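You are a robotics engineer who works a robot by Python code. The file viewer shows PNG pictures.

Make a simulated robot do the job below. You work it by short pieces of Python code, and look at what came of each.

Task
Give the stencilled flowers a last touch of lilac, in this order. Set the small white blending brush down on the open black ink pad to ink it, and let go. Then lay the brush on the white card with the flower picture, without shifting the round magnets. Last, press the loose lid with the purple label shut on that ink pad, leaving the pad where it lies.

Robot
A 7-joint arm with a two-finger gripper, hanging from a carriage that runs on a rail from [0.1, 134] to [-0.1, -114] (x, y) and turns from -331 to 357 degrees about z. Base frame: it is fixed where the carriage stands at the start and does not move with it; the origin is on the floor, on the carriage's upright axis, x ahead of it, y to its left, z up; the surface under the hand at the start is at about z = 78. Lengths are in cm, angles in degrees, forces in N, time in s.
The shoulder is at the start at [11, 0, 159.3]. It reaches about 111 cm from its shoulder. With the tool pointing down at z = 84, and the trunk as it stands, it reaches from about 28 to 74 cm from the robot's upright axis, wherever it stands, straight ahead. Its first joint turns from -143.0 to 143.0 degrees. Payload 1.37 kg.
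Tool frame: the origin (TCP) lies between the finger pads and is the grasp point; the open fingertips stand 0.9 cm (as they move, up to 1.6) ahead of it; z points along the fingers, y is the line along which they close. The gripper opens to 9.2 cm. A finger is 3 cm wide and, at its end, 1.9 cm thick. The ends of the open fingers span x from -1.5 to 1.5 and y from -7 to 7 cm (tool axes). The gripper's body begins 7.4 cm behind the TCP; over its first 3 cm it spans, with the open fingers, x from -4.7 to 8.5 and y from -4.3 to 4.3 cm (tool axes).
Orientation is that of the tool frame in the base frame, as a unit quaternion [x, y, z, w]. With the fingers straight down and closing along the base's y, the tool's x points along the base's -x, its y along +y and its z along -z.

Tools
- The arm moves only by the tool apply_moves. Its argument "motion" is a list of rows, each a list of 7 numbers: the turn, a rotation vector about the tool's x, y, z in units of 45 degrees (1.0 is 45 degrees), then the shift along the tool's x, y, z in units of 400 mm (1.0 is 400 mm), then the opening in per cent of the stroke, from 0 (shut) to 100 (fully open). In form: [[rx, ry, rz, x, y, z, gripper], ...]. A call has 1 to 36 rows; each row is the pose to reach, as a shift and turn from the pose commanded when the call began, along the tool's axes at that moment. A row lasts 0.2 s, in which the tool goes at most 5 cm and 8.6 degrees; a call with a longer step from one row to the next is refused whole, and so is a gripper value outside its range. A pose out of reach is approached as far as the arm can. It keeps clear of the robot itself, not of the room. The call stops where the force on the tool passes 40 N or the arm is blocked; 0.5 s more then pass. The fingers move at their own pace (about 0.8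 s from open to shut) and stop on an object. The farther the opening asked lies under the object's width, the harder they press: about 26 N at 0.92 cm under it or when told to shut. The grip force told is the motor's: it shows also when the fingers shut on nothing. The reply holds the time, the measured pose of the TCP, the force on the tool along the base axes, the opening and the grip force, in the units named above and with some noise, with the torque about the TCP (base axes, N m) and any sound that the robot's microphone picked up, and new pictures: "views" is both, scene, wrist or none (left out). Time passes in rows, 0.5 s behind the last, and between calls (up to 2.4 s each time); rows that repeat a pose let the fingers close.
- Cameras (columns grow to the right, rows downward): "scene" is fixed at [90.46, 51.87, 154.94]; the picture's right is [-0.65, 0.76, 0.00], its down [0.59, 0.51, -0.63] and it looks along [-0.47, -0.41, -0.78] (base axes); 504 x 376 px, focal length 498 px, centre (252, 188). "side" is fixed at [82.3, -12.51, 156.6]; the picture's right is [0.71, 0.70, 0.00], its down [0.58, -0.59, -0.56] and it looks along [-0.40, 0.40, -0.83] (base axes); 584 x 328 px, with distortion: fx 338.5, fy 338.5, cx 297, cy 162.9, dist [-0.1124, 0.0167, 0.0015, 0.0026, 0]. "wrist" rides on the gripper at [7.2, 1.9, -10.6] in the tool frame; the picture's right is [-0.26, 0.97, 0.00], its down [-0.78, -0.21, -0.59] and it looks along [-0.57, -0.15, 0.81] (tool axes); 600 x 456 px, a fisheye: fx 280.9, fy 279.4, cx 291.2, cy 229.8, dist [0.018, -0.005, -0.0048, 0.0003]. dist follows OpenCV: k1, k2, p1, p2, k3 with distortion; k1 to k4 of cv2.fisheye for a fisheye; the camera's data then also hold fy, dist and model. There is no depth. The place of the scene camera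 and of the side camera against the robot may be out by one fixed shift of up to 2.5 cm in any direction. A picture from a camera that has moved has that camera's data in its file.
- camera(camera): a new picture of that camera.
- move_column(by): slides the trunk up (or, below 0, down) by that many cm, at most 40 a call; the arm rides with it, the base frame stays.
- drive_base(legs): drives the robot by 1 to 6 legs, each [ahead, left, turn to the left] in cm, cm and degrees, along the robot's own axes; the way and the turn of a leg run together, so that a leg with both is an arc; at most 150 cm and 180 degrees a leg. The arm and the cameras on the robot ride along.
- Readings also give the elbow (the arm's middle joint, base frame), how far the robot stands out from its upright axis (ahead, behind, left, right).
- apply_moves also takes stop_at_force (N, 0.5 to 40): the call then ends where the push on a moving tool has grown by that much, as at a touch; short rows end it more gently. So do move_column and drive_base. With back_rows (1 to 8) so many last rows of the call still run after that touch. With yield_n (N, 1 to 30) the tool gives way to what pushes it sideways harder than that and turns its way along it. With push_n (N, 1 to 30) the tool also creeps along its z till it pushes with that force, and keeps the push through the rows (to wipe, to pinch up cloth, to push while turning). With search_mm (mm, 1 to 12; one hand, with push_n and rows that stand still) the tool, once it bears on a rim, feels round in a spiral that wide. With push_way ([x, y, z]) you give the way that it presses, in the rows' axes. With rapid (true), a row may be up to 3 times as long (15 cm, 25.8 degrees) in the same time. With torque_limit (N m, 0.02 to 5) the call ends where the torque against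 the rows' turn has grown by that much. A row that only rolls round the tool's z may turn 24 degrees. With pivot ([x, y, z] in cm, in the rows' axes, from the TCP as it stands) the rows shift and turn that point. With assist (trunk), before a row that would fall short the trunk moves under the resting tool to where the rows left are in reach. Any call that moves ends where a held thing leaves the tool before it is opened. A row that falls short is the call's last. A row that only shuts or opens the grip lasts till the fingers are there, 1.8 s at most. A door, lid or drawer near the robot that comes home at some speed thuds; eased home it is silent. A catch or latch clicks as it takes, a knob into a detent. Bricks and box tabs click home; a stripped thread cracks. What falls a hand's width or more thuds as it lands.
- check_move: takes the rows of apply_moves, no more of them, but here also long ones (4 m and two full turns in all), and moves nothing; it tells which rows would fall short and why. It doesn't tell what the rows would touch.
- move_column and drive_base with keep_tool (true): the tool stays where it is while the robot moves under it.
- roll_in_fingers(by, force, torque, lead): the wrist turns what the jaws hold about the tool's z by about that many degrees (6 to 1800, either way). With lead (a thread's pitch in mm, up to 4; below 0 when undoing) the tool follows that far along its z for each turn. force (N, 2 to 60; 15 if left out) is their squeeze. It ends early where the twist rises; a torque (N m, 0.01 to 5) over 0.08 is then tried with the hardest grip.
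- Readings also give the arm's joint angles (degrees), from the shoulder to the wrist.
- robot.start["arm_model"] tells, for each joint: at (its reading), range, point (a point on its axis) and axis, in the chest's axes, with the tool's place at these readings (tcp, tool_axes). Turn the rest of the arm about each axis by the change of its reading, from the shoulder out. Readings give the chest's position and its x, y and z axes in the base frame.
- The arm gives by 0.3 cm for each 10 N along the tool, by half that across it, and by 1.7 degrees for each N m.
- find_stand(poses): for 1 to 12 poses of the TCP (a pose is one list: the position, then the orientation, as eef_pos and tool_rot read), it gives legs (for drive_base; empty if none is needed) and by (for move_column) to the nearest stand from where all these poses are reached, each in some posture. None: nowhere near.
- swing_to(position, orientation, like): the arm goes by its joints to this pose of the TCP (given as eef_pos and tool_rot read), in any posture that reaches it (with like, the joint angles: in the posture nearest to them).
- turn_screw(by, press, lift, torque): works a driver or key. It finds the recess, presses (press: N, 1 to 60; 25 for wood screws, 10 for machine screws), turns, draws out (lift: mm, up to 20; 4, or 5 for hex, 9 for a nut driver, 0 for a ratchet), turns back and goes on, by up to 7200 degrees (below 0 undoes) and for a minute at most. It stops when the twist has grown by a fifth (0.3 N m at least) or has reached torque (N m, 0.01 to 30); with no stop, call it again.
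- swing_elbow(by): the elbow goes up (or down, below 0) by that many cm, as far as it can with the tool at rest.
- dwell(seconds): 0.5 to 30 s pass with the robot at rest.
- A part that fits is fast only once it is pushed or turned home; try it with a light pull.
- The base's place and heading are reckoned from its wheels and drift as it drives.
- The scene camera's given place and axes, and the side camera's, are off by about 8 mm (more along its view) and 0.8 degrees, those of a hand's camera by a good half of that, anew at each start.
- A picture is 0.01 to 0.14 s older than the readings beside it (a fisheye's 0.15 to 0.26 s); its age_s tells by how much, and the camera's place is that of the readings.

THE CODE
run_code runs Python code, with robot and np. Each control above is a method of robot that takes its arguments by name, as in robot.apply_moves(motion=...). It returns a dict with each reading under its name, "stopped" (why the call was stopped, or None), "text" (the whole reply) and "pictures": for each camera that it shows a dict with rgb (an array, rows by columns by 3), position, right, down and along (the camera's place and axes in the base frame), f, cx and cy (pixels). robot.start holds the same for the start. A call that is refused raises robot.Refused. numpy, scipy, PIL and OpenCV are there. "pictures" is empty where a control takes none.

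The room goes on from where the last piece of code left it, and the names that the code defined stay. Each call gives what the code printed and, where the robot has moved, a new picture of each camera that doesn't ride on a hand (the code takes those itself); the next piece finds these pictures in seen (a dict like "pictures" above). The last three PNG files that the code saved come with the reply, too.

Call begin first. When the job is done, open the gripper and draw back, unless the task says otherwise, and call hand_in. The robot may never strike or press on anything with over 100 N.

Request:
begin()

```text
The code runs in /workdir/runs/start0.
clock: 0.0
eef_pos: [48.95, 44.96, 98.29]
tool_rot: [0.0, 1.0, -0.001, -0.001]
contact_force: [-0.3, -0.1, -1.2]
moment: [-0.01, 0.01, -0.02]
width: 9.21
finger_force: 0.1
joint angles: [-12.9, 12.3, -29.6, 14.3, -45.7, -35.6, 42.0]
elbow: [32.1, 29.73, 123.75]
trunk travel left (down, up): [-42.5, 15.6]
robot x, y, heading: [0.27, 0.14, 0.1]
stands out: [55.8, 14.0, 52.1, 10.0]
chest position: [0.09, -0.02, 150.81]
chest axes: [[1.0, 0.0, 0.0], [0.0, 1.0, 0.0], [0.0, 0.0, 1.0]]
at 0 s; pictures: scene, side
```

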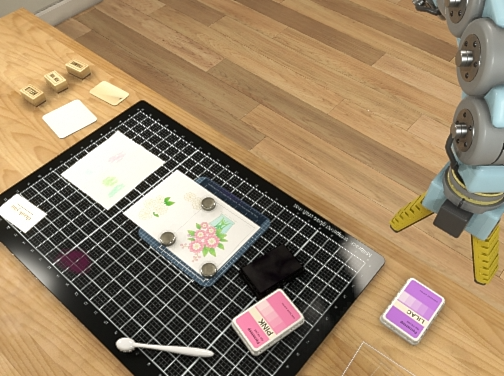

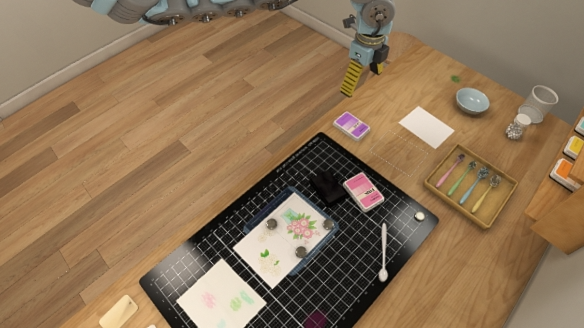

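```python
from PIL import Image
import cv2
print(robot.start.keys())
print(robot.start['arm_model'])
for k,p in robot.start['pictures'].items():
    print(k,{a:b for a,b in p.items() if a!='rgb'})
r=robot.camera(camera='wrist')
print(r['text'])
p=r['pictures']['wrist']; print({a:b for a,b in p.items() if a!='rgb'})
def save(p,name,s=2,crop=None):
    im=Image.fromarray(np.array(p['rgb'],dtype=np.uint8))
    if crop: im=im.crop(crop)
    im.resize((int(im.width*s),int(im.height*s)),Image.LANCZOS).save(name)
save(p,'w.png')
save(robot.start['pictures']['scene'],'sc.png',3)
save(robot.start['pictures']['side'],'si.png',3)
```

```text
dict_keys(['stopped', 'text', 'clock', 'eef_pos', 'tool_rot', 'contact_force', 'moment', 'width', 'finger_force', 'joint angles', 'elbow', 'trunk travel left (down, up)', 'robot x, y, heading', 'stands out', 'chest position', 'chest axes', 'pictures', 'arm_model'])
{'at': [-12.94, 12.34, -29.64, 14.32, -45.7, -35.56, 42.01], 'range': [[-141.0, 141.0], [-24.0, 37.0], [-36.0, 36.0], [-17.0, 37.0], [-164.0, 164.0], [-39.0, 39.0], [-172.0, 172.0]], 'point': [[11.0, 0.0, 8.5], [15.2, 0.96, -12.85], [21.92, 5.97, -23.03], [32.01, 29.81, -27.19], [36.87, 34.17, -25.24], [48.95, 45.04, -31.26], [48.94, 45.04, -37.26]], 'axis': [[0.0, 0.0, -1.0], [0.6718, -2.9238, 0.0], [-1.556, -0.3575, -1.2046], [2.476, -1.5278, -2.745], [0.7126, 0.6404, 0.2864], [2.0057, -2.2309, -0.0022], [-0.0009, 0.0002, -1.0]], 'slides': [False, False, False, False, False, False, False], 'tcp': [48.93, 45.04, -52.55], 'tool_axes': [[-1.0, 0.001, 0.0009], [0.001, 1.0, 0.0002], [-0.0009, 0.0002, -1.0]]}
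scene {'position': array([ 90.46,  51.87, 154.94]), 'right': array([-0.6522,  0.7581,  0.    ]), 'down': array([ 0.5914,  0.5088, -0.6256]), 'along': array([-0.4743, -0.408 , -0.7801]), 'f': 498.1, 'cx': 252.0, 'cy': 188.0, 'age_s': 0.1}
wrist {'position': array([ 41.93,  46.9 , 108.8 ]), 'right': array([2.634e-01, 9.647e-01, 5.000e-04]), 'down': array([ 0.78  , -0.2134,  0.5883]), 'along': array([ 0.5676, -0.1546, -0.8087]), 'f': 280.9, 'cx': 291.2, 'cy': 229.8, 'fy': 279.4, 'dist': array([ 0.018 , -0.005 , -0.0048,  0.0003]), 'model': 'fisheye', 'age_s': 0.213}
side {'position': array([ 82.3 , -12.51, 156.6 ]), 'right': array([0.7125, 0.7017, 0.    ]), 'down': array([ 0.5791, -0.588 , -0.5647]), 'along': array([-0.3962,  0.4023, -0.8253]), 'f': 338.5, 'cx': 297.0, 'cy': 162.9, 'fy': 338.5, 'dist': array([-0.1124,  0.0167,  0.0015,  0.0026,  0.    ]), 'model': 'radial', 'age_s': 0.073}
taken
{'position': array([ 41.93,  46.9 , 108.8 ]), 'right': array([2.634e-01, 9.647e-01, 5.000e-04]), 'down': array([ 0.78  , -0.2134,  0.5883]), 'along': array([ 0.5676, -0.1546, -0.8087]), 'f': 280.9, 'cx': 291.2, 'cy': 229.8, 'fy': 279.4, 'dist': array([ 0.018 , -0.005 , -0.0048,  0.0003]), 'model': 'fisheye', 'age_s': 0.213}
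at 0 s; pictures: w.png, sc.png, si.png
```

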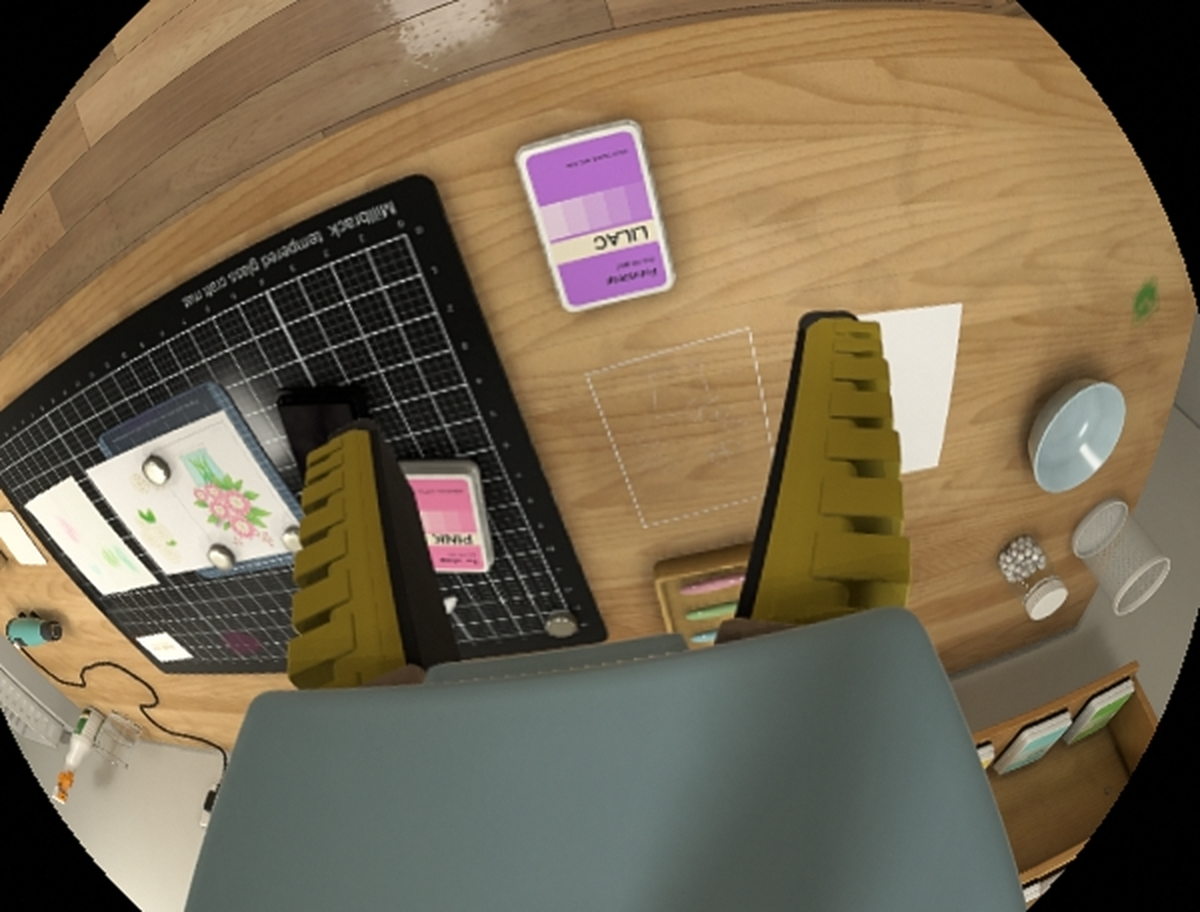

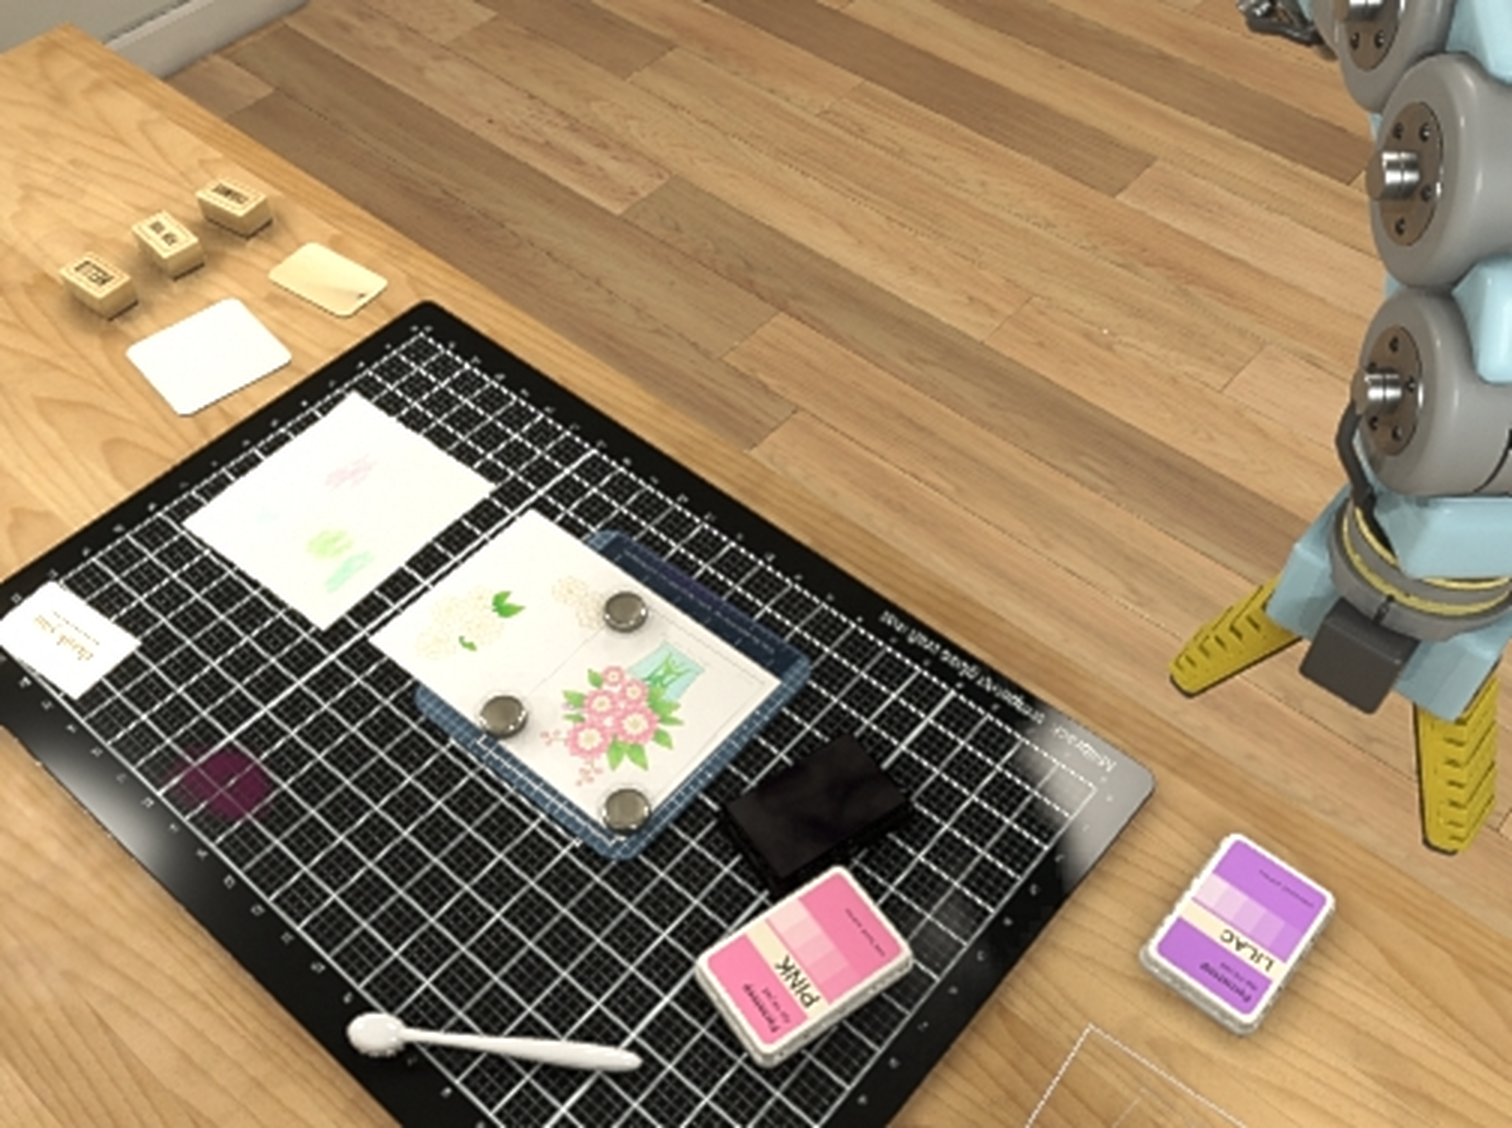

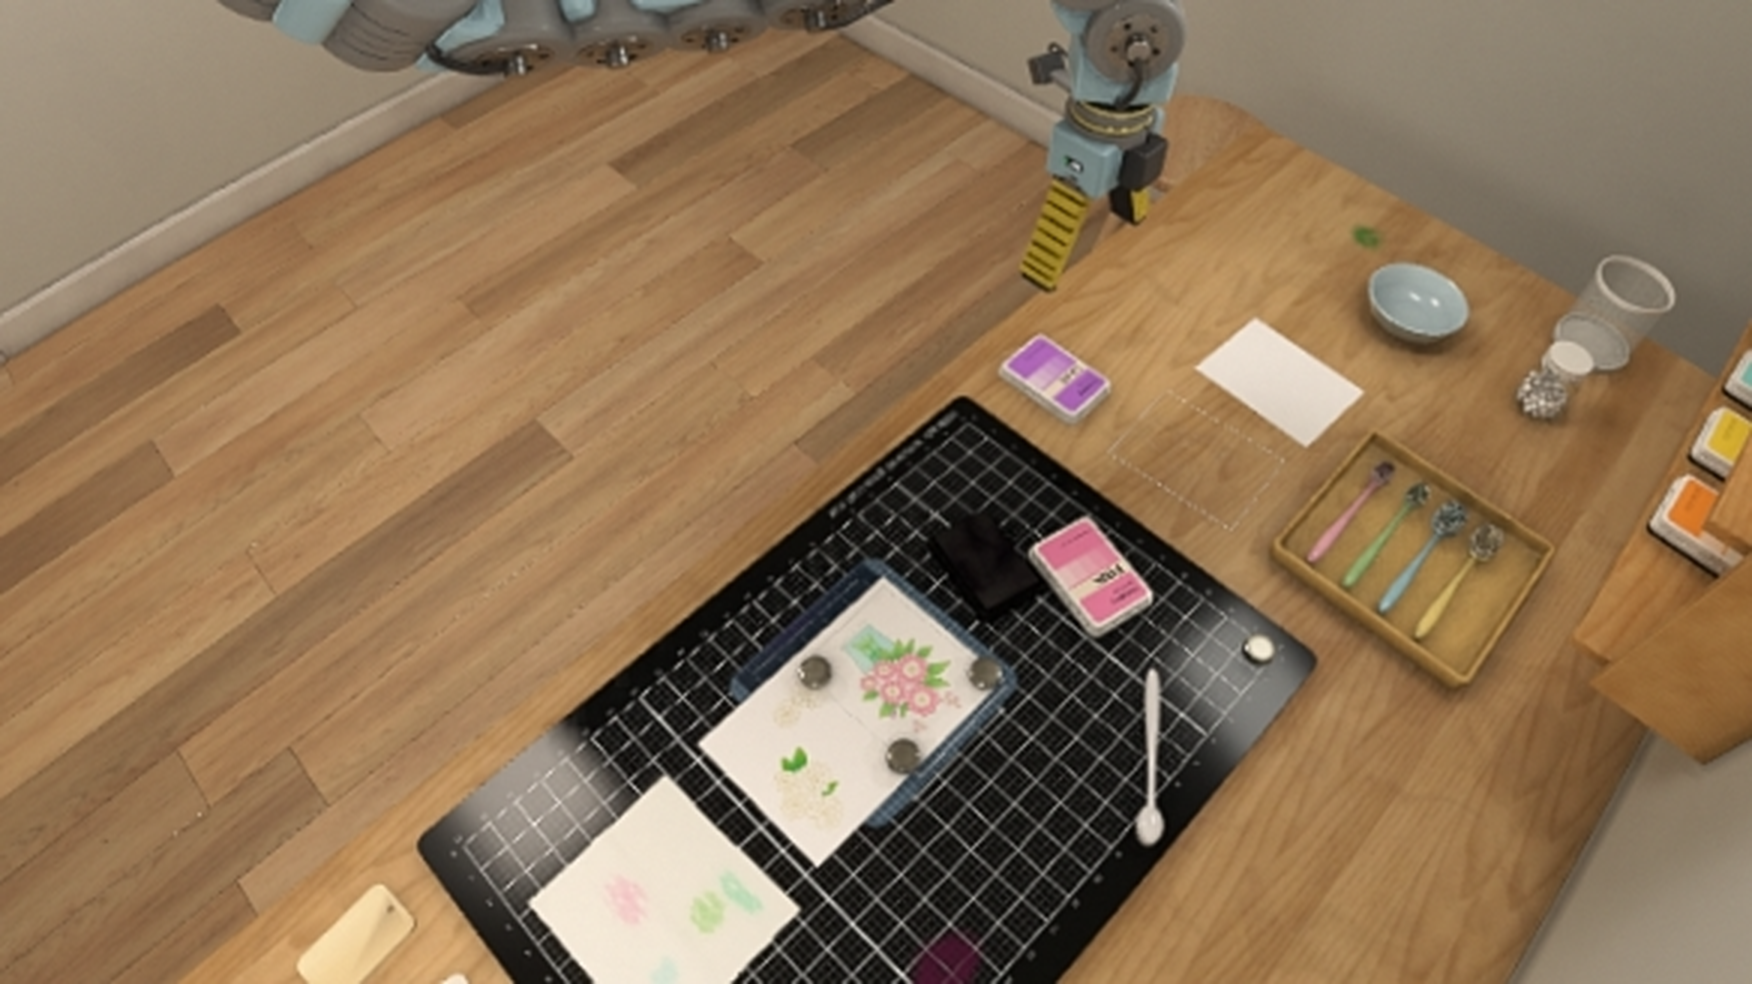

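```python
from scipy.spatial.transform import Rotation as R
np.set_printoptions(precision=2,suppress=True)
def KD(p):
    K=np.array([[p['f'],0,p['cx']],[0,p.get('fy',p['f']),p['cy']],[0,0,1.]])
    return K
def ray(p,uv):
    uv=np.array(uv,float).reshape(-1,1,2); K=KD(p)
    m=p.get('model')
    if m=='fisheye':
        xy=((uv.reshape(-1,2)-K[:2,2])/np.array([K[0,0],K[1,1]]))
        td=np.linalg.norm(xy,axis=1); k=p['dist']; t=td.copy()
        for _ in range(20):
            t=td/(1+k[0]*t**2+k[1]*t**4+k[2]*t**6+k[3]*t**8)
        d=np.c_[xy/np.maximum(td,1e-9)[:,None]*np.sin(t)[:,None],np.cos(t)]
    else:
        n=cv2.undistortPoints(uv,K,np.array(p.get('dist',np.zeros(5)),float)).reshape(-1,2)
        d=np.c_[n,np.ones(len(n))]
    M=np.array([p['right'],p['down'],p['along']])
    d=d@M
    return d/np.linalg.norm(d,axis=1)[:,None]
def onz(p,uv,z):
    d=ray(p,uv); o=np.array(p['position'])
    return o+d*((z-o[2])/d[:,2])[:,None]
def proj(p,X):
    X=np.array(X,float).reshape(-1,3); M=np.array([p['right'],p['down'],p['along']])
    c=(X-p['position'])@M.T; K=KD(p)
    if p.get('model')=='fisheye':
        r_=np.linalg.norm(c[:,:2],axis=1); t=np.arctan2(r_,c[:,2]);k=p['dist']
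        td=t*(1+k[0]*t**2+k[1]*t**4+k[2]*t**6+k[3]*t**8)
        return c[:,:2]/np.maximum(r_,1e-9)[:,None]*td[:,None]*np.array([K[0,0],K[1,1]])+K[:2,2]
    return cv2.projectPoints(c,np.zeros(3),np.zeros(3),K,np.array(p.get('dist',np.zeros(5)),float))[0].reshape(-1,2)
def tri(obs):
    A=np.zeros((3,3));b=np.zeros(3)
    for p,uv in obs:
        d=ray(p,uv)[0];P=np.eye(3)-np.outer(d,d);A+=P;b+=P@np.array(p['position'])
    X=np.linalg.solve(A,b)
    return X,[np.round(proj(p,X)[0]-uv,1) for p,uv in obs]
S0=robot.start['pictures']['scene'];D0=robot.start['pictures']['side'];W0=p
def t3(a): return np.array(a)/3
pts={'brush head':((375,1032),(1150,825)),'brush tail':((640,1060),(1153,672)),'mag1':((626,608),(814,671)),'mag2':((503,714),(902,755)),'mag3':((626,808),(984,672)),
'pad':((815,805),(985,560)),'lid':((1240,925),(1056,375)),'pink':((805,960),(1090,572)),'cardc1':((370,637),(817,866)),'cardc2':((530,510),(699,744)),'cardc3':((782,682),(884,576))}
for k,(a,b) in pts.items():
    print(k,tri([(S0,t3(a)),(D0,t3(b))]),onz(S0,t3(a),79),onz(D0,t3(b),79))
print(onz(W0,np.array([(597,215),(515,150),(638,118),(678,288),(567,312),(156,467),(221,555)])/2,79))
```

```text
brush head (array([80.93, 17.22, 78.44]), [array([-0.5,  0.4]), array([-0.3, -0.3])]) [[80.91 17.48 79.  ]] [[81.03 16.99 79.  ]]
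brush tail (array([72.94, 28.41, 77.27]), [array([-1.7,  1.6]), array([-0.9, -1.1])]) [[72.98 28.96 79.  ]] [[73.49 27.44 79.  ]]
mag1 (array([52.7 ,  8.03, 78.6 ]), [array([-1.7,  1.6]), array([-1. , -1.5])]) [[52.41  8.22 79.  ]] [[53.32  7.82 79.  ]]
mag2 (array([63.16,  7.93, 78.6 ]), [array([-1.1,  1. ]), array([-0.7, -0.9])]) [[63.03  8.15 79.  ]] [[63.53  7.77 79.  ]]
mag3 (array([62.93, 17.95, 78.38]), [array([-1.3,  1.2]), array([-0.7, -1. ])]) [[62.83 18.23 79.  ]] [[63.4  17.63 79.  ]]
pad (array([55.71, 26.14, 78.37]), [array([-1.5,  1.6]), array([-0.8, -1.2])]) [[55.58 26.35 79.  ]] [[56.32 25.71 79.  ]]
lid (array([45.75, 48.51, 77.2 ]), [array([-2.1,  2.3]), array([-0.9, -1.4])]) [[46.21 48.65 79.  ]] [[47.14 46.86 79.  ]]
pink (array([63.3 , 31.74, 78.32]), [array([-1.2,  1.2]), array([-0.6, -0.8])]) [[63.25 31.93 79.  ]] [[63.74 31.27 79.  ]]
cardc1 (array([64.62, -2.8 , 78.39]), [array([-1.2,  1. ]), array([-0.8, -1.1])]) [[64.52 -2.37 79.  ]] [[65.05 -2.92 79.  ]]
cardc2 (array([50.7 , -2.86, 78.25]), [array([-1.4,  1.3]), array([-0.9, -1.4])]) [[50.66 -2.37 79.  ]] [[51.42 -3.02 79.  ]]
cardc3 (array([50.14, 18.91, 77.8 ]), [array([-1.6,  1.7]), array([-0.9, -1.4])]) [[50.27 19.4  79.  ]] [[51.1  18.29 79.  ]]
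[[47.74 46.12 79.  ]
 [43.2  43.04 79.  ]
 [43.22 49.43 79.  ]
 [52.84 49.43 79.  ]
 [52.69 43.08 79.  ]
 [54.36  7.3  79.  ]
 [64.56  7.15 79.  ]]
at 0 s; pictures: none, as the robot has not moved
```

```python
st={'r':robot.start}
def upd(r):
    if 'eef_pos' in r: st['r']=r
    return r
def pos(): return np.array(st['r']['eef_pos'],float)
def rot(): return R.from_quat(st['r']['tool_rot'])
R0=R.from_quat([0,1,0,0])
def RZ(yaw,pitch=0,roll=0):
    # yaw about base z; pitch about tool y; roll about tool x
    return R.from_euler('z',yaw,degrees=True)*R0*R.from_euler('y',pitch,degrees=True)*R.from_euler('x',roll,degrees=True)
st['g']=100.0
def rows_to(P,Q,g=None,step=3.0,astep=6.0,P0=None,Q0=None,n=None,hold=0):
    P0=pos() if P0 is None else P0; Q0=rot() if Q0 is None else Q0
    g=st['g'] if g is None else g
    d=Q0.inv().apply(np.array(P,float)-P0); rv=(Q0.inv()*Q).as_rotvec()
    if n is None: n=int(max(1,np.ceil(np.linalg.norm(d)/step),np.ceil(np.degrees(np.linalg.norm(rv))/astep)))
    rows=[list(np.degrees(rv)*i/n/45)+list(d*i/n/40)+[g] for i in range(1,n+1)]
    rows+= [rows[-1]]*hold
    return [[float(x) for x in r_] for r_ in rows]
def brief(r):
    Q=R.from_quat(r['tool_rot']); e=(Q*R0.inv()).as_euler('ZYX',degrees=True)
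    print('t',r['clock'],'pos',r['eef_pos'],'ypr',e,'F',r['contact_force'],'M',r['moment'],'w',r['width'],'ff',r['finger_force'],'stop',r['stopped'])
def go(P,Q=None,g=None,step=3.0,astep=6.0,views=None,hold=0,verbose=False,**kw):
    Q=rot() if Q is None else Q
    if g is not None: st['g']=g
    rows=rows_to(P,Q,step=step,astep=astep,hold=hold)
    assert len(rows)<=36,len(rows)
    if views: kw['views']=views
    r=upd(robot.apply_moves(motion=rows,**kw)); brief(r)
    if verbose or r['stopped']: print(r['text'])
    return r
def chk(P,Q):
    r=robot.check_move(motion=rows_to(P,Q,step=5,astep=8)); print(r['text'])
def wr(name=None,s=2,crop=None):
    p=robot.camera(camera='wrist')['pictures']['wrist']
    if name: save(p,name,s,crop)
    return p
def pose(P,Q): return [float(x) for x in list(P)+list(Q.as_quat())]
print(robot.find_stand(poses=[pose([77,23,79],RZ(35)),pose([77,23,95],RZ(35)),pose([56,26,80],RZ(0)),pose([56,26,95],RZ(0)),pose([58,8,80],RZ(0)),pose([47,47,79],RZ(0))])['text'])
chk([56,26,98],RZ(0))
chk([77,23,95],RZ(35))
chk([77,23,80],RZ(35))
```

```text
legs: None
by: None
every row is in reach
would fall short: row 8 (row 8: the arm can't take that pose from this posture; short by 2.4 cm and 2.0 degrees; the last pose is in reach with the trunk moved by -5.0 cm; with assist the robot looks for a place from which the rows are in reach)
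would fall short: row 7, 8, 9 (row 7: the arm can't take that pose from this posture; short by 4.4 cm and 4.0 degrees; the last pose is in reach with the trunk moved by -20.0 cm; with assist the robot looks for a place from which the rows are in reach)
at 0 s; pictures: scene, side
```

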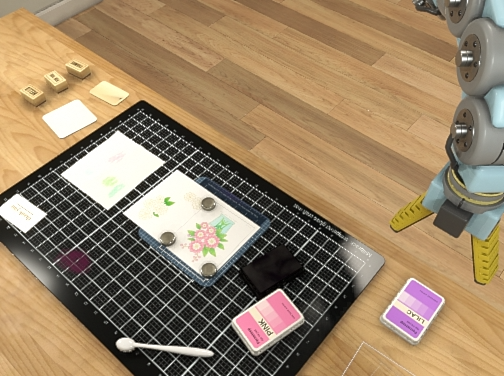

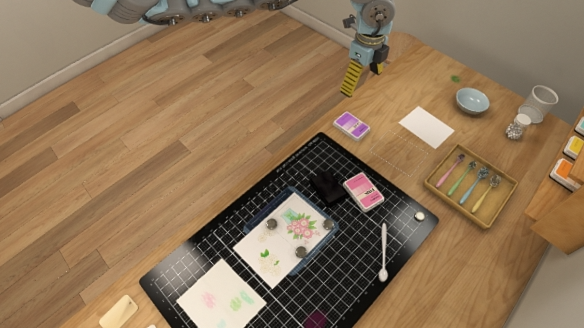

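```python
for nm,ps in {'brush':[pose([77,23,79],RZ(35))],'brush+up':[pose([77,23,79],RZ(35)),pose([77,23,90],RZ(35))],'brush+pad':[pose([77,23,79],RZ(35)),pose([56,26,80],RZ(35))],
 'pad':[pose([56,26,80],RZ(0)),pose([56,26,95],RZ(0))],'pad+card+lid':[pose([56,26,80],RZ(0)),pose([56,26,95],RZ(0)),pose([58,8,80],RZ(0)),pose([47,47,79],RZ(0))],
 'brush-145':[pose([77,23,79],RZ(-145))],'brush tilt':[pose([77,23,79],RZ(35,-15))],'brush tilt2':[pose([77,23,79],RZ(35,15))]}.items():
    print(nm,robot.find_stand(poses=ps)['text'].replace('\n',' '))
print(RZ(35,15).apply([0,0,1]))
```

```text
brush legs: [] by: -40.0
brush+up legs: [] by: -40.0
brush+pad legs: [[0.01, 7.39, 0.0]] by: -20.0
pad legs: [] by: -10.0
pad+card+lid legs: [[0.01, 7.39, 0.0]] by: -10.0
brush-145 legs: [] by: -40.0
brush tilt legs: [] by: -30.0
brush tilt2 legs: [[0.02, 15.04, 0.0]] by: -40.0
[-0.21 -0.15 -0.97]
at 0 s; pictures: scene, side
```

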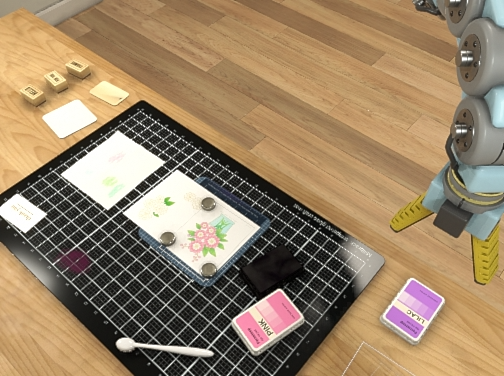

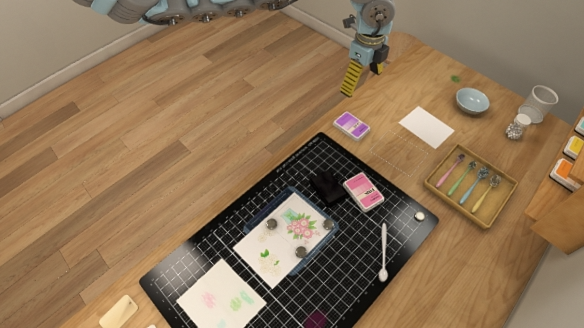

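```python
V={}
go([52,45,92],RZ(0)); V['lid1']=wr('a.png')
go([46,46,90],RZ(0)); V['lid2']=wr('b.png')
go([56,27,93],RZ(0)); V['pad1']=wr('c.png')
```

```text
t 1.2 pos [52.02, 45.03, 92.01] ypr [-0.    0.11 -0.23] F [-0.2, 0.1, 0.3] M [0.01, 0.0, 0.0] w 9.13 ff 0.1 stop None
t 2.4 pos [45.96, 46.12, 89.96] ypr [-0.   -0.34  0.46] F [-0.2, 0.4, -0.7] M [0.0, 0.0, -0.03] w 9.13 ff 0.1 stop None
t 4.4 pos [56.07, 26.95, 92.98] ypr [0.   0.11 0.  ] F [-0.1, -0.3, 0.6] M [-0.01, 0.02, -0.01] w 9.13 ff 0.1 stop None
at 4 s; pictures: scene, side, a.png, b.png, c.png
```

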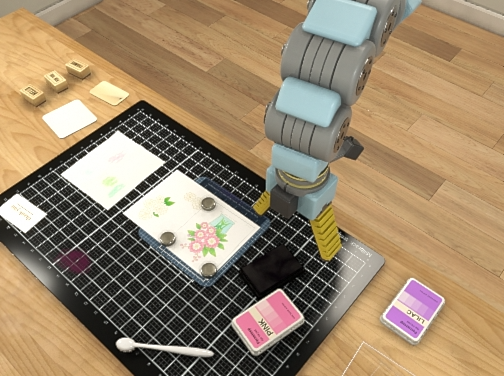

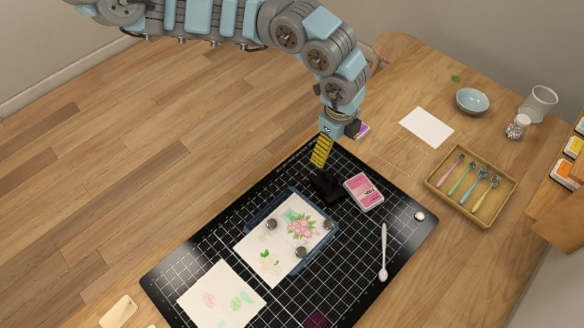

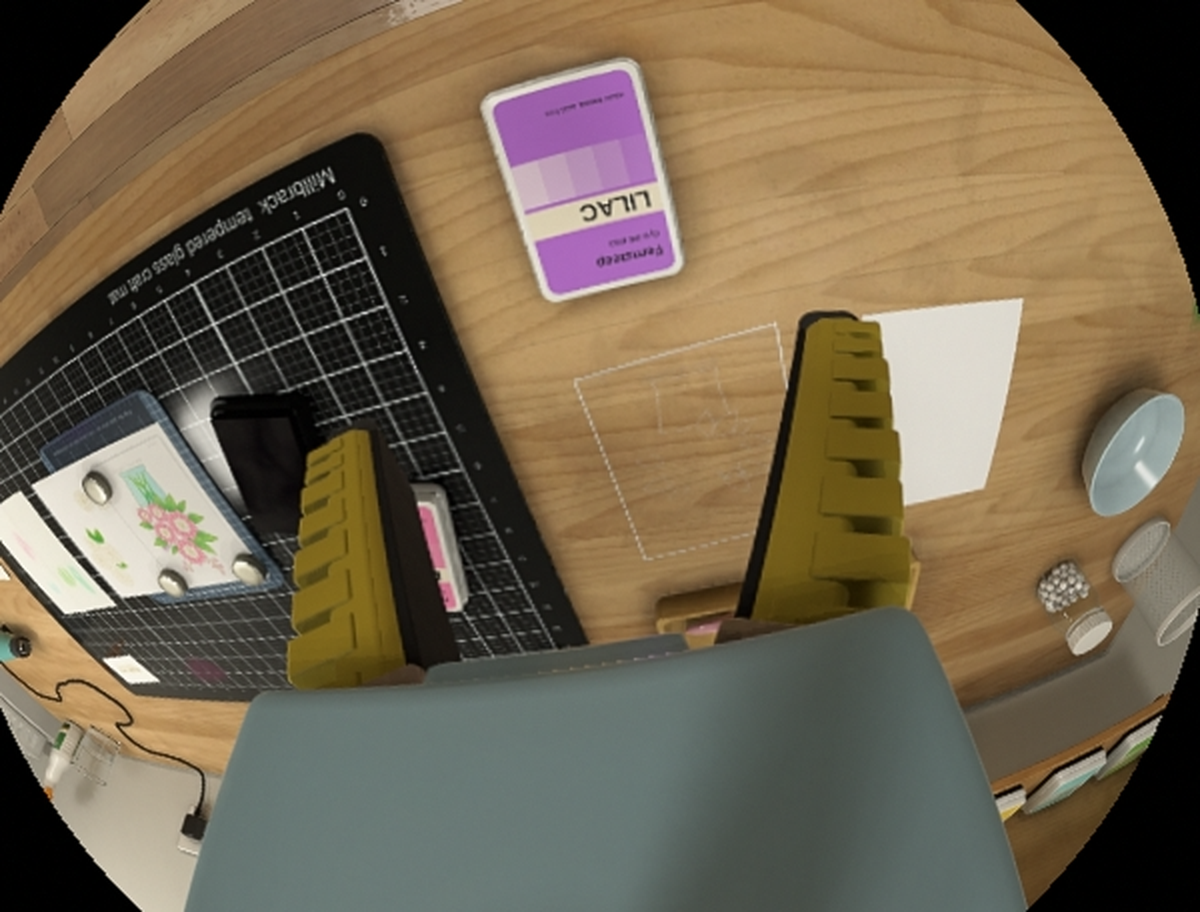

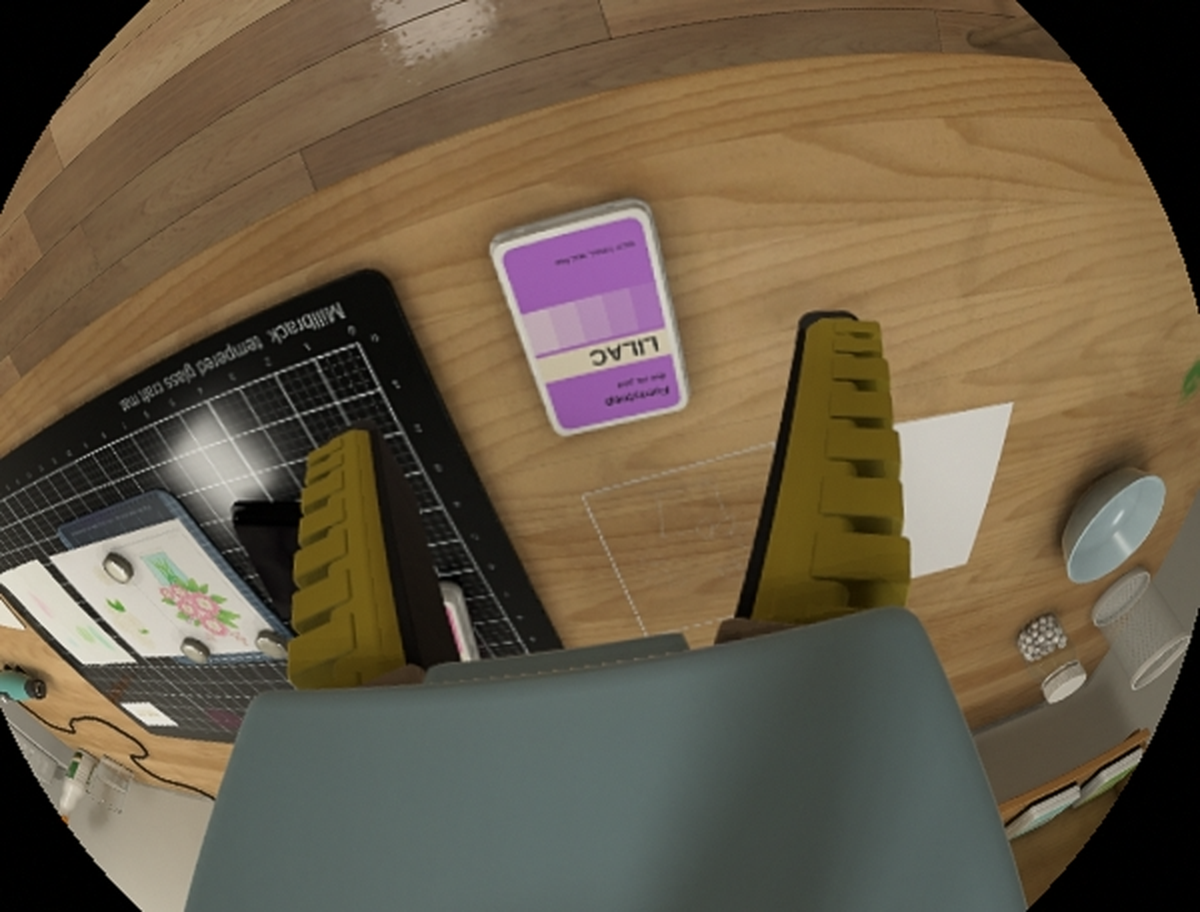

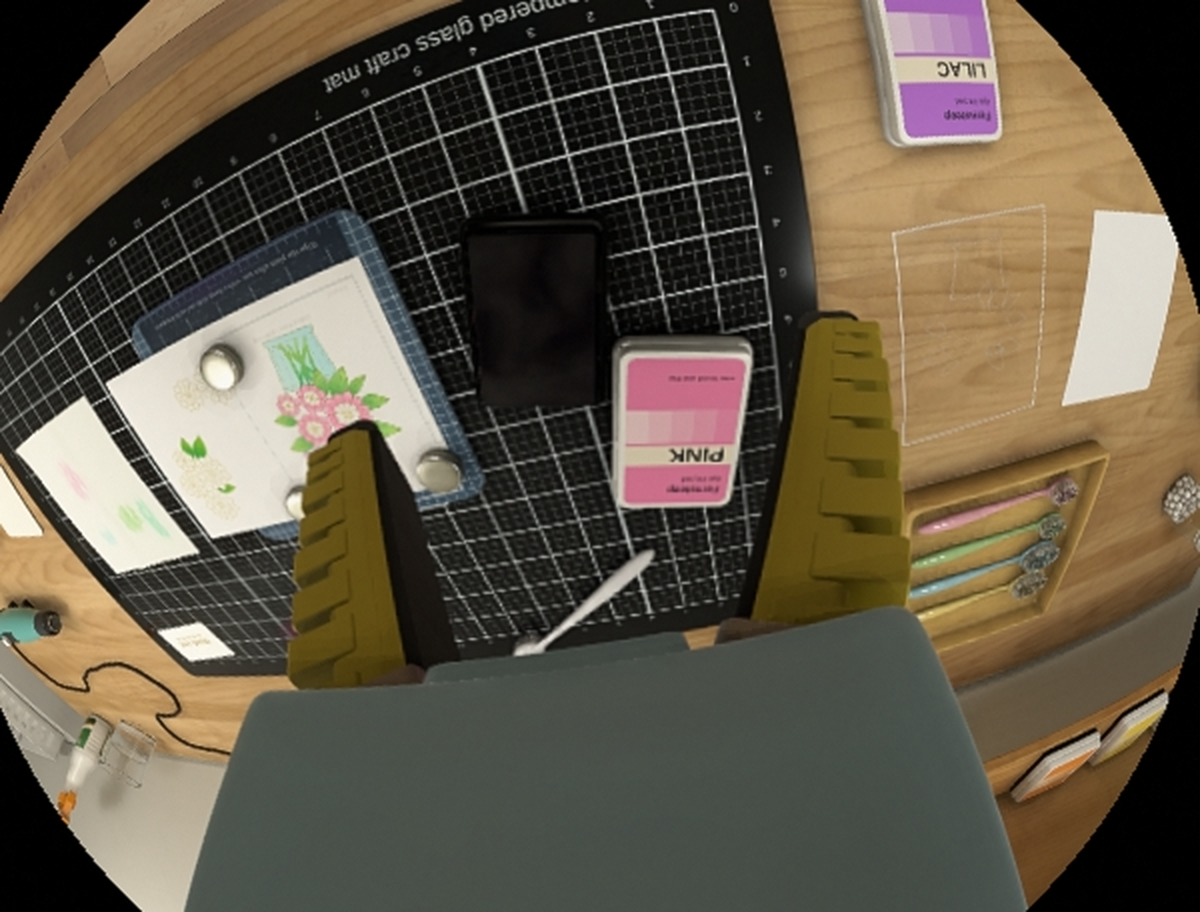

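```python
from PIL import ImageDraw
def ortho(p,c,half,z,ppc=40,gamma=1.0,name=None,grid=True):
    hx,hy=(half,half) if np.isscalar(half) else half
    xs=np.arange(c[0]-hx,c[0]+hx,1/ppc); ys=np.arange(c[1]-hy,c[1]+hy,1/ppc)
    Xg,Yg=np.meshgrid(xs,ys,indexing='ij')  # rows = x (down), cols = y (right)
    uv=proj(p,np.c_[Xg.ravel(),Yg.ravel(),np.full(Xg.size,z)]).astype(np.float32).reshape(len(xs),len(ys),2)
    im=cv2.remap(np.array(p['rgb'],np.uint8),uv[...,0],uv[...,1],cv2.INTER_CUBIC)
    im=(255*(im/255.)**gamma).astype(np.uint8)
    I=Image.fromarray(im)
    if grid:
        d=ImageDraw.Draw(I)
        for x in range(int(np.ceil(xs[0])),int(xs[-1])+1):
            rr=(x-xs[0])*ppc; d.line([(0,rr),(12,rr)],fill=(255,0,0)); d.text((14,rr-5),str(x),fill=(255,60,0))
        for y in range(int(np.ceil(ys[0])),int(ys[-1])+1):
            cc=(y-ys[0])*ppc; d.line([(cc,0),(cc,12)],fill=(255,0,0)); d.text((cc-5,14),str(y),fill=(255,60,0))
        for x in range(int(np.ceil(xs[0])),int(xs[-1])+1):
            for y in range(int(np.ceil(ys[0])),int(ys[-1])+1):
                d.ellipse([((y-ys[0])*ppc-1,(x-xs[0])*ppc-1),((y-ys[0])*ppc+1,(x-xs[0])*ppc+1)],fill=(255,0,0))
    if name: I.save(name)
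    return I
def zoom(p,box,name,s=4,gamma=1.0):
    im=np.array(p['rgb'],np.uint8)[box[1]:box[3],box[0]:box[2]]
    im=(255*(im/255.)**gamma).astype(np.uint8)
    Image.fromarray(im).resize((im.shape[1]*s,im.shape[0]*s),Image.BICUBIC).save(name)
go([60,25,88],RZ(0)); V['pad2']=wr()
go([52,25,87],RZ(0)); V['pad3']=wr()
zoom(V['pad1'],(200,70,400,280),'a.png',5,0.5)
zoom(V['pad2'],(160,0,460,280),'b.png',4,0.5)
zoom(V['pad3'],(160,100,460,340),'c.png',4,0.5)
```

```text
t 5.4 pos [59.84, 25.02, 87.97] ypr [-0.    0.34 -0.23] F [0.3, -0.4, -0.4] M [0.0, -0.03, -0.01] w 9.13 ff 0.0 stop None
t 6.5 pos [52.22, 24.95, 86.89] ypr [-0.23 -0.34  0.12] F [0.6, -0.1, -0.4] M [-0.04, 0.05, 0.0] w 9.13 ff 0.0 stop None
at 6 s; pictures: scene, side, a.png, b.png, c.png
```

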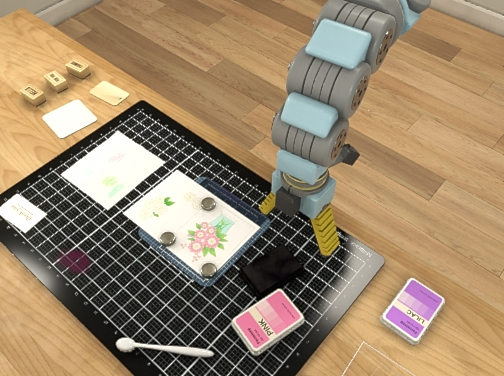

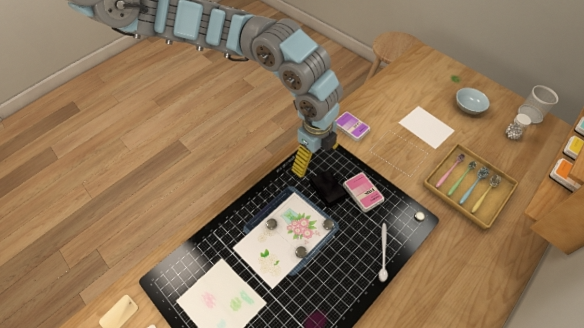

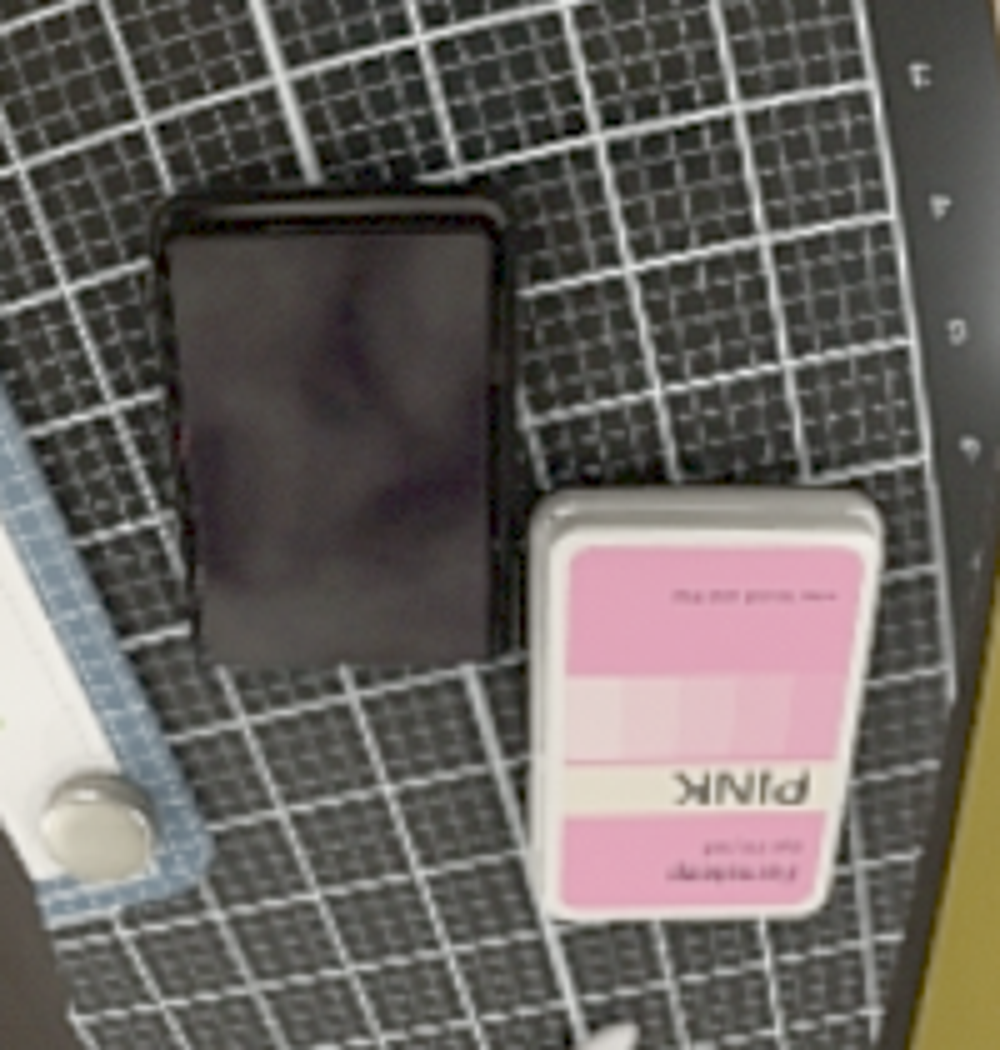

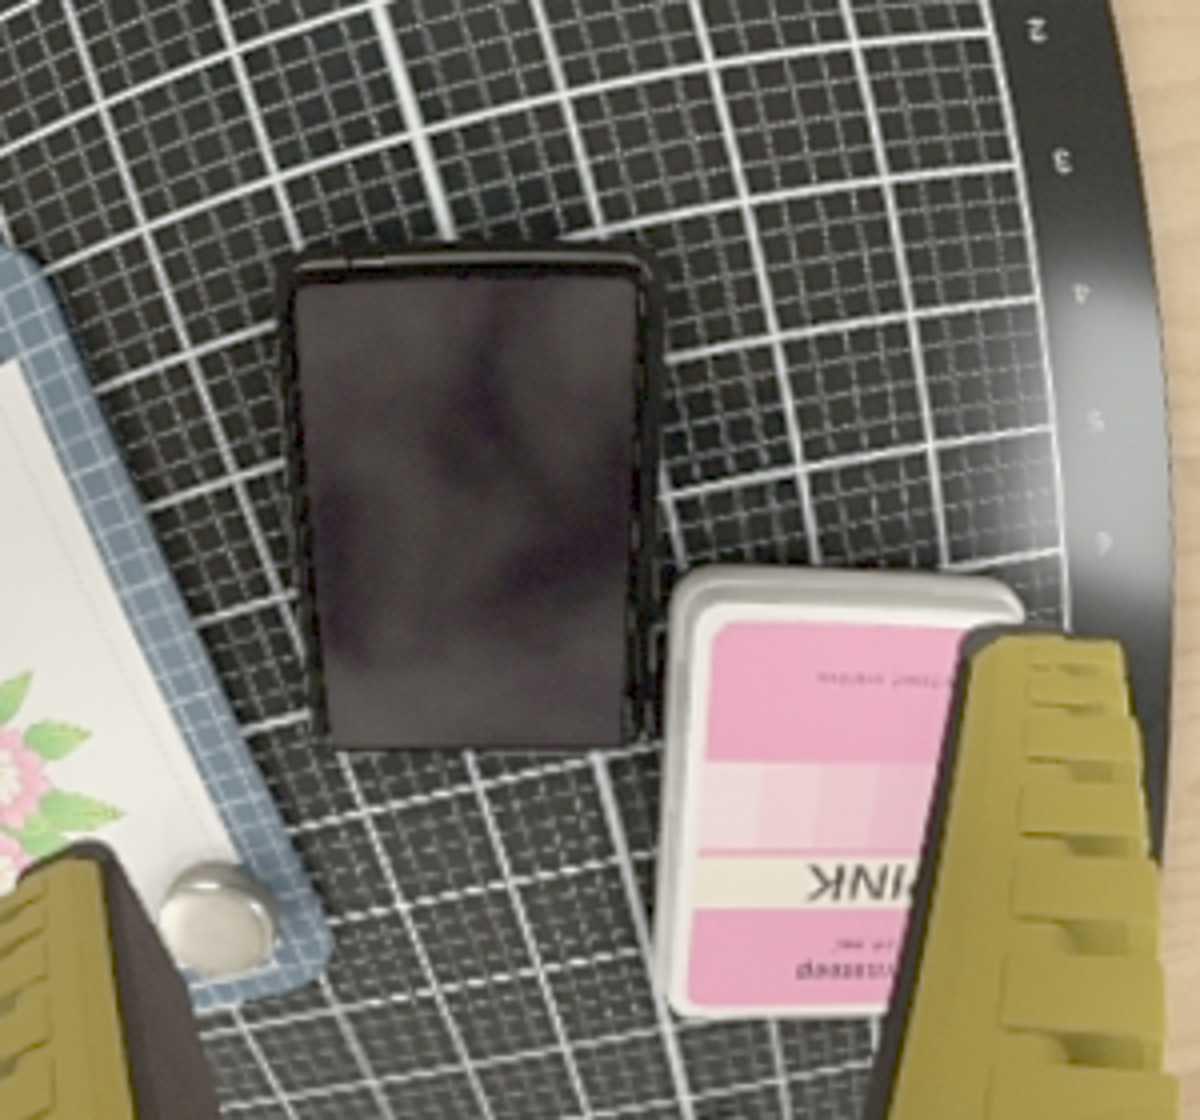

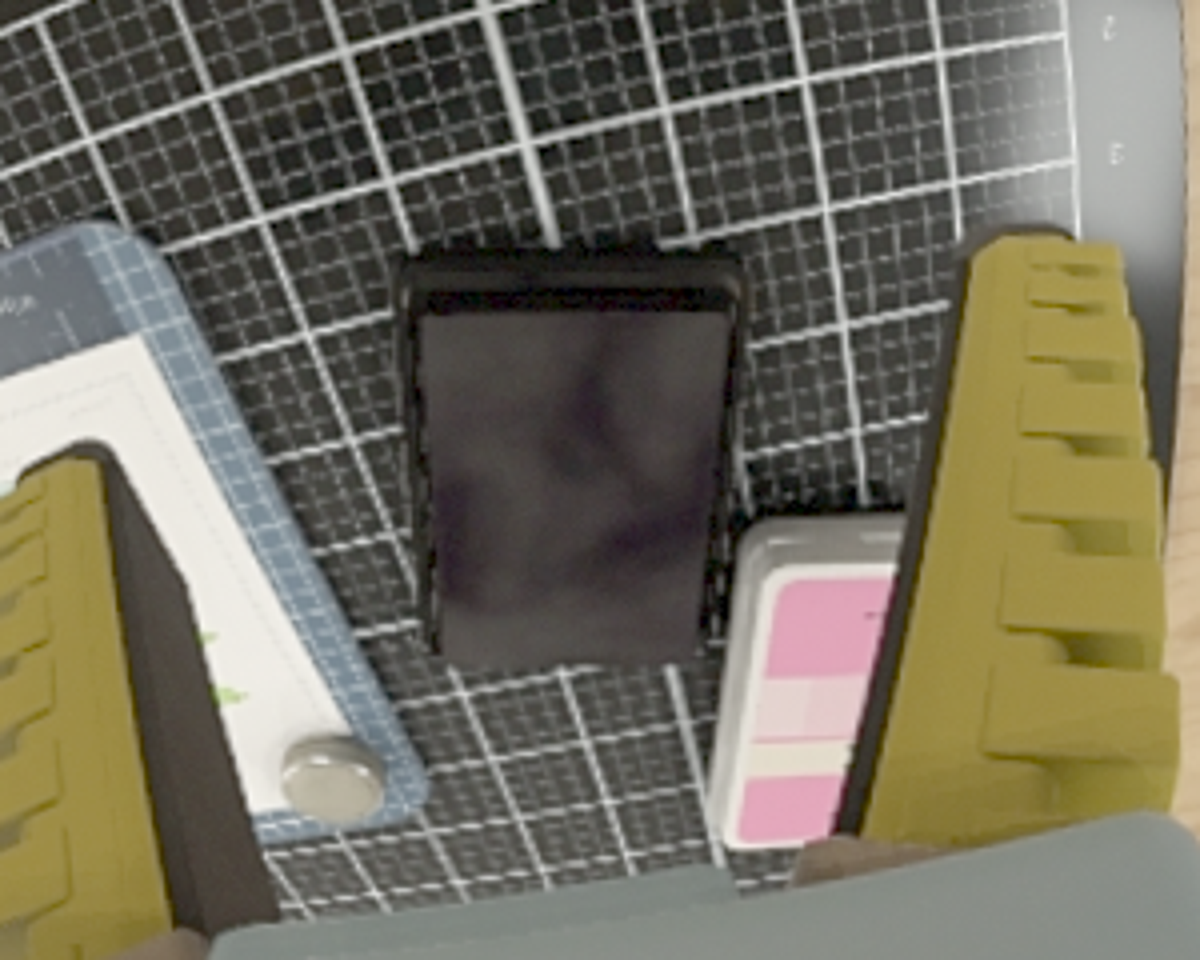

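```python
go([58,26,96],RZ(0))
print(st['r']['text'])
r=upd(robot.drive_base(legs=[[0,12,0]],keep_tool=True)); print(r['text'])
r=upd(robot.move_column(by=-20,keep_tool=True)); print(r['text'])
for P,Q in [([77,23,79],RZ(35)),([77,23,90],RZ(35)),([56,26,80],RZ(0)),([58,8,80],RZ(0)),([47,47,79],RZ(0)),([56,26,80],RZ(90)),([56,26,80],RZ(-90))]:
    chk(P,Q)
```

```text
t 7.7 pos [57.82, 26.21, 96.08] ypr [0.34 0.23 0.  ] F [-0.3, 0.5, -0.5] M [-0.03, -0.03, 0.0] w 9.13 ff 0.1 stop None
clock: 7.7
eef_pos: [57.82, 26.21, 96.08]
tool_rot: [-0.003, 1.0, 0.0, -0.002]
contact_force: [-0.3, 0.5, -0.5]
moment: [-0.03, -0.03, 0.0]
width: 9.13
finger_force: 0.1
joint angles: [-3.0, 8.6, -27.3, 20.4, -51.6, -36.9, 9.8]
elbow: [35.48, 22.04, 120.24]
joints allow a turn about the tool's z of: [160.0, -180.0]
trunk travel left (down, up): [-42.5, 15.6]
robot x, y, heading: [0.27, 0.14, 0.1]
stands out: [63.9, 14.0, 33.2, 10.0]
chest position: [0.07, -0.02, 150.83]
chest axes: [[1.0, 0.0, -0.0002], [0.0, 1.0, 0.0], [0.0002, 0.0, 1.0]]
clock: 10.6
eef_pos: [57.82, 26.2, 96.01]
tool_rot: [-0.003, 1.0, 0.001, -0.002]
contact_force: [0.2, -0.3, 0.0]
moment: [-0.01, -0.01, 0.01]
width: 9.13
finger_force: 0.1
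joint angles: [-0.4, 6.6, -24.8, 25.2, -53.1, -38.9, -9.2]
elbow: [35.76, 29.69, 118.08]
trunk travel left (down, up): [-42.4, 15.7]
robot x, y, heading: [-0.08, 11.93, -0.1]
stands out: [63.8, 14.0, 25.0, 10.0]
chest position: [-0.01, 12.01, 150.74]
chest axes: [[1.0, 0.0, 0.0001], [0.0, 1.0, 0.0], [-0.0001, 0.0, 1.0]]
clock: 12.5
eef_pos: [57.79, 26.22, 95.98]
tool_rot: [-0.003, 1.0, 0.001, -0.002]
contact_force: [-0.2, 0.1, 0.3]
moment: [0.01, 0.01, 0.0]
width: 9.13
finger_force: 0.0
joint angles: [3.0, 8.0, -34.6, 25.5, -74.8, -39.3, -16.1]
elbow: [36.4, 32.39, 117.88]
out of reach, approached as far as the arm can: row 1
trunk travel left (down, up): [-34.3, 23.8]
robot x, y, heading: [-0.08, 11.93, -0.1]
stands out: [64.2, 14.0, 27.3, 10.0]
chest position: [0.02, 11.99, 142.63]
chest axes: [[1.0, 0.0, -0.0001], [0.0, 1.0, 0.0], [0.0001, 0.0, 1.0]]
would fall short: row 6 (row 6: the arm can't take that pose from this posture; short by 1.9 cm and 3.0 degrees; the last pose is in reach with the trunk moved by -5.0 cm; with assist the robot looks for a place from which the rows are in reach)
every row is in reach
every row is in reach
every row is in reach
every row is in reach
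every row is in reach
every row is in reach
at 12 s; pictures: scene, side
```

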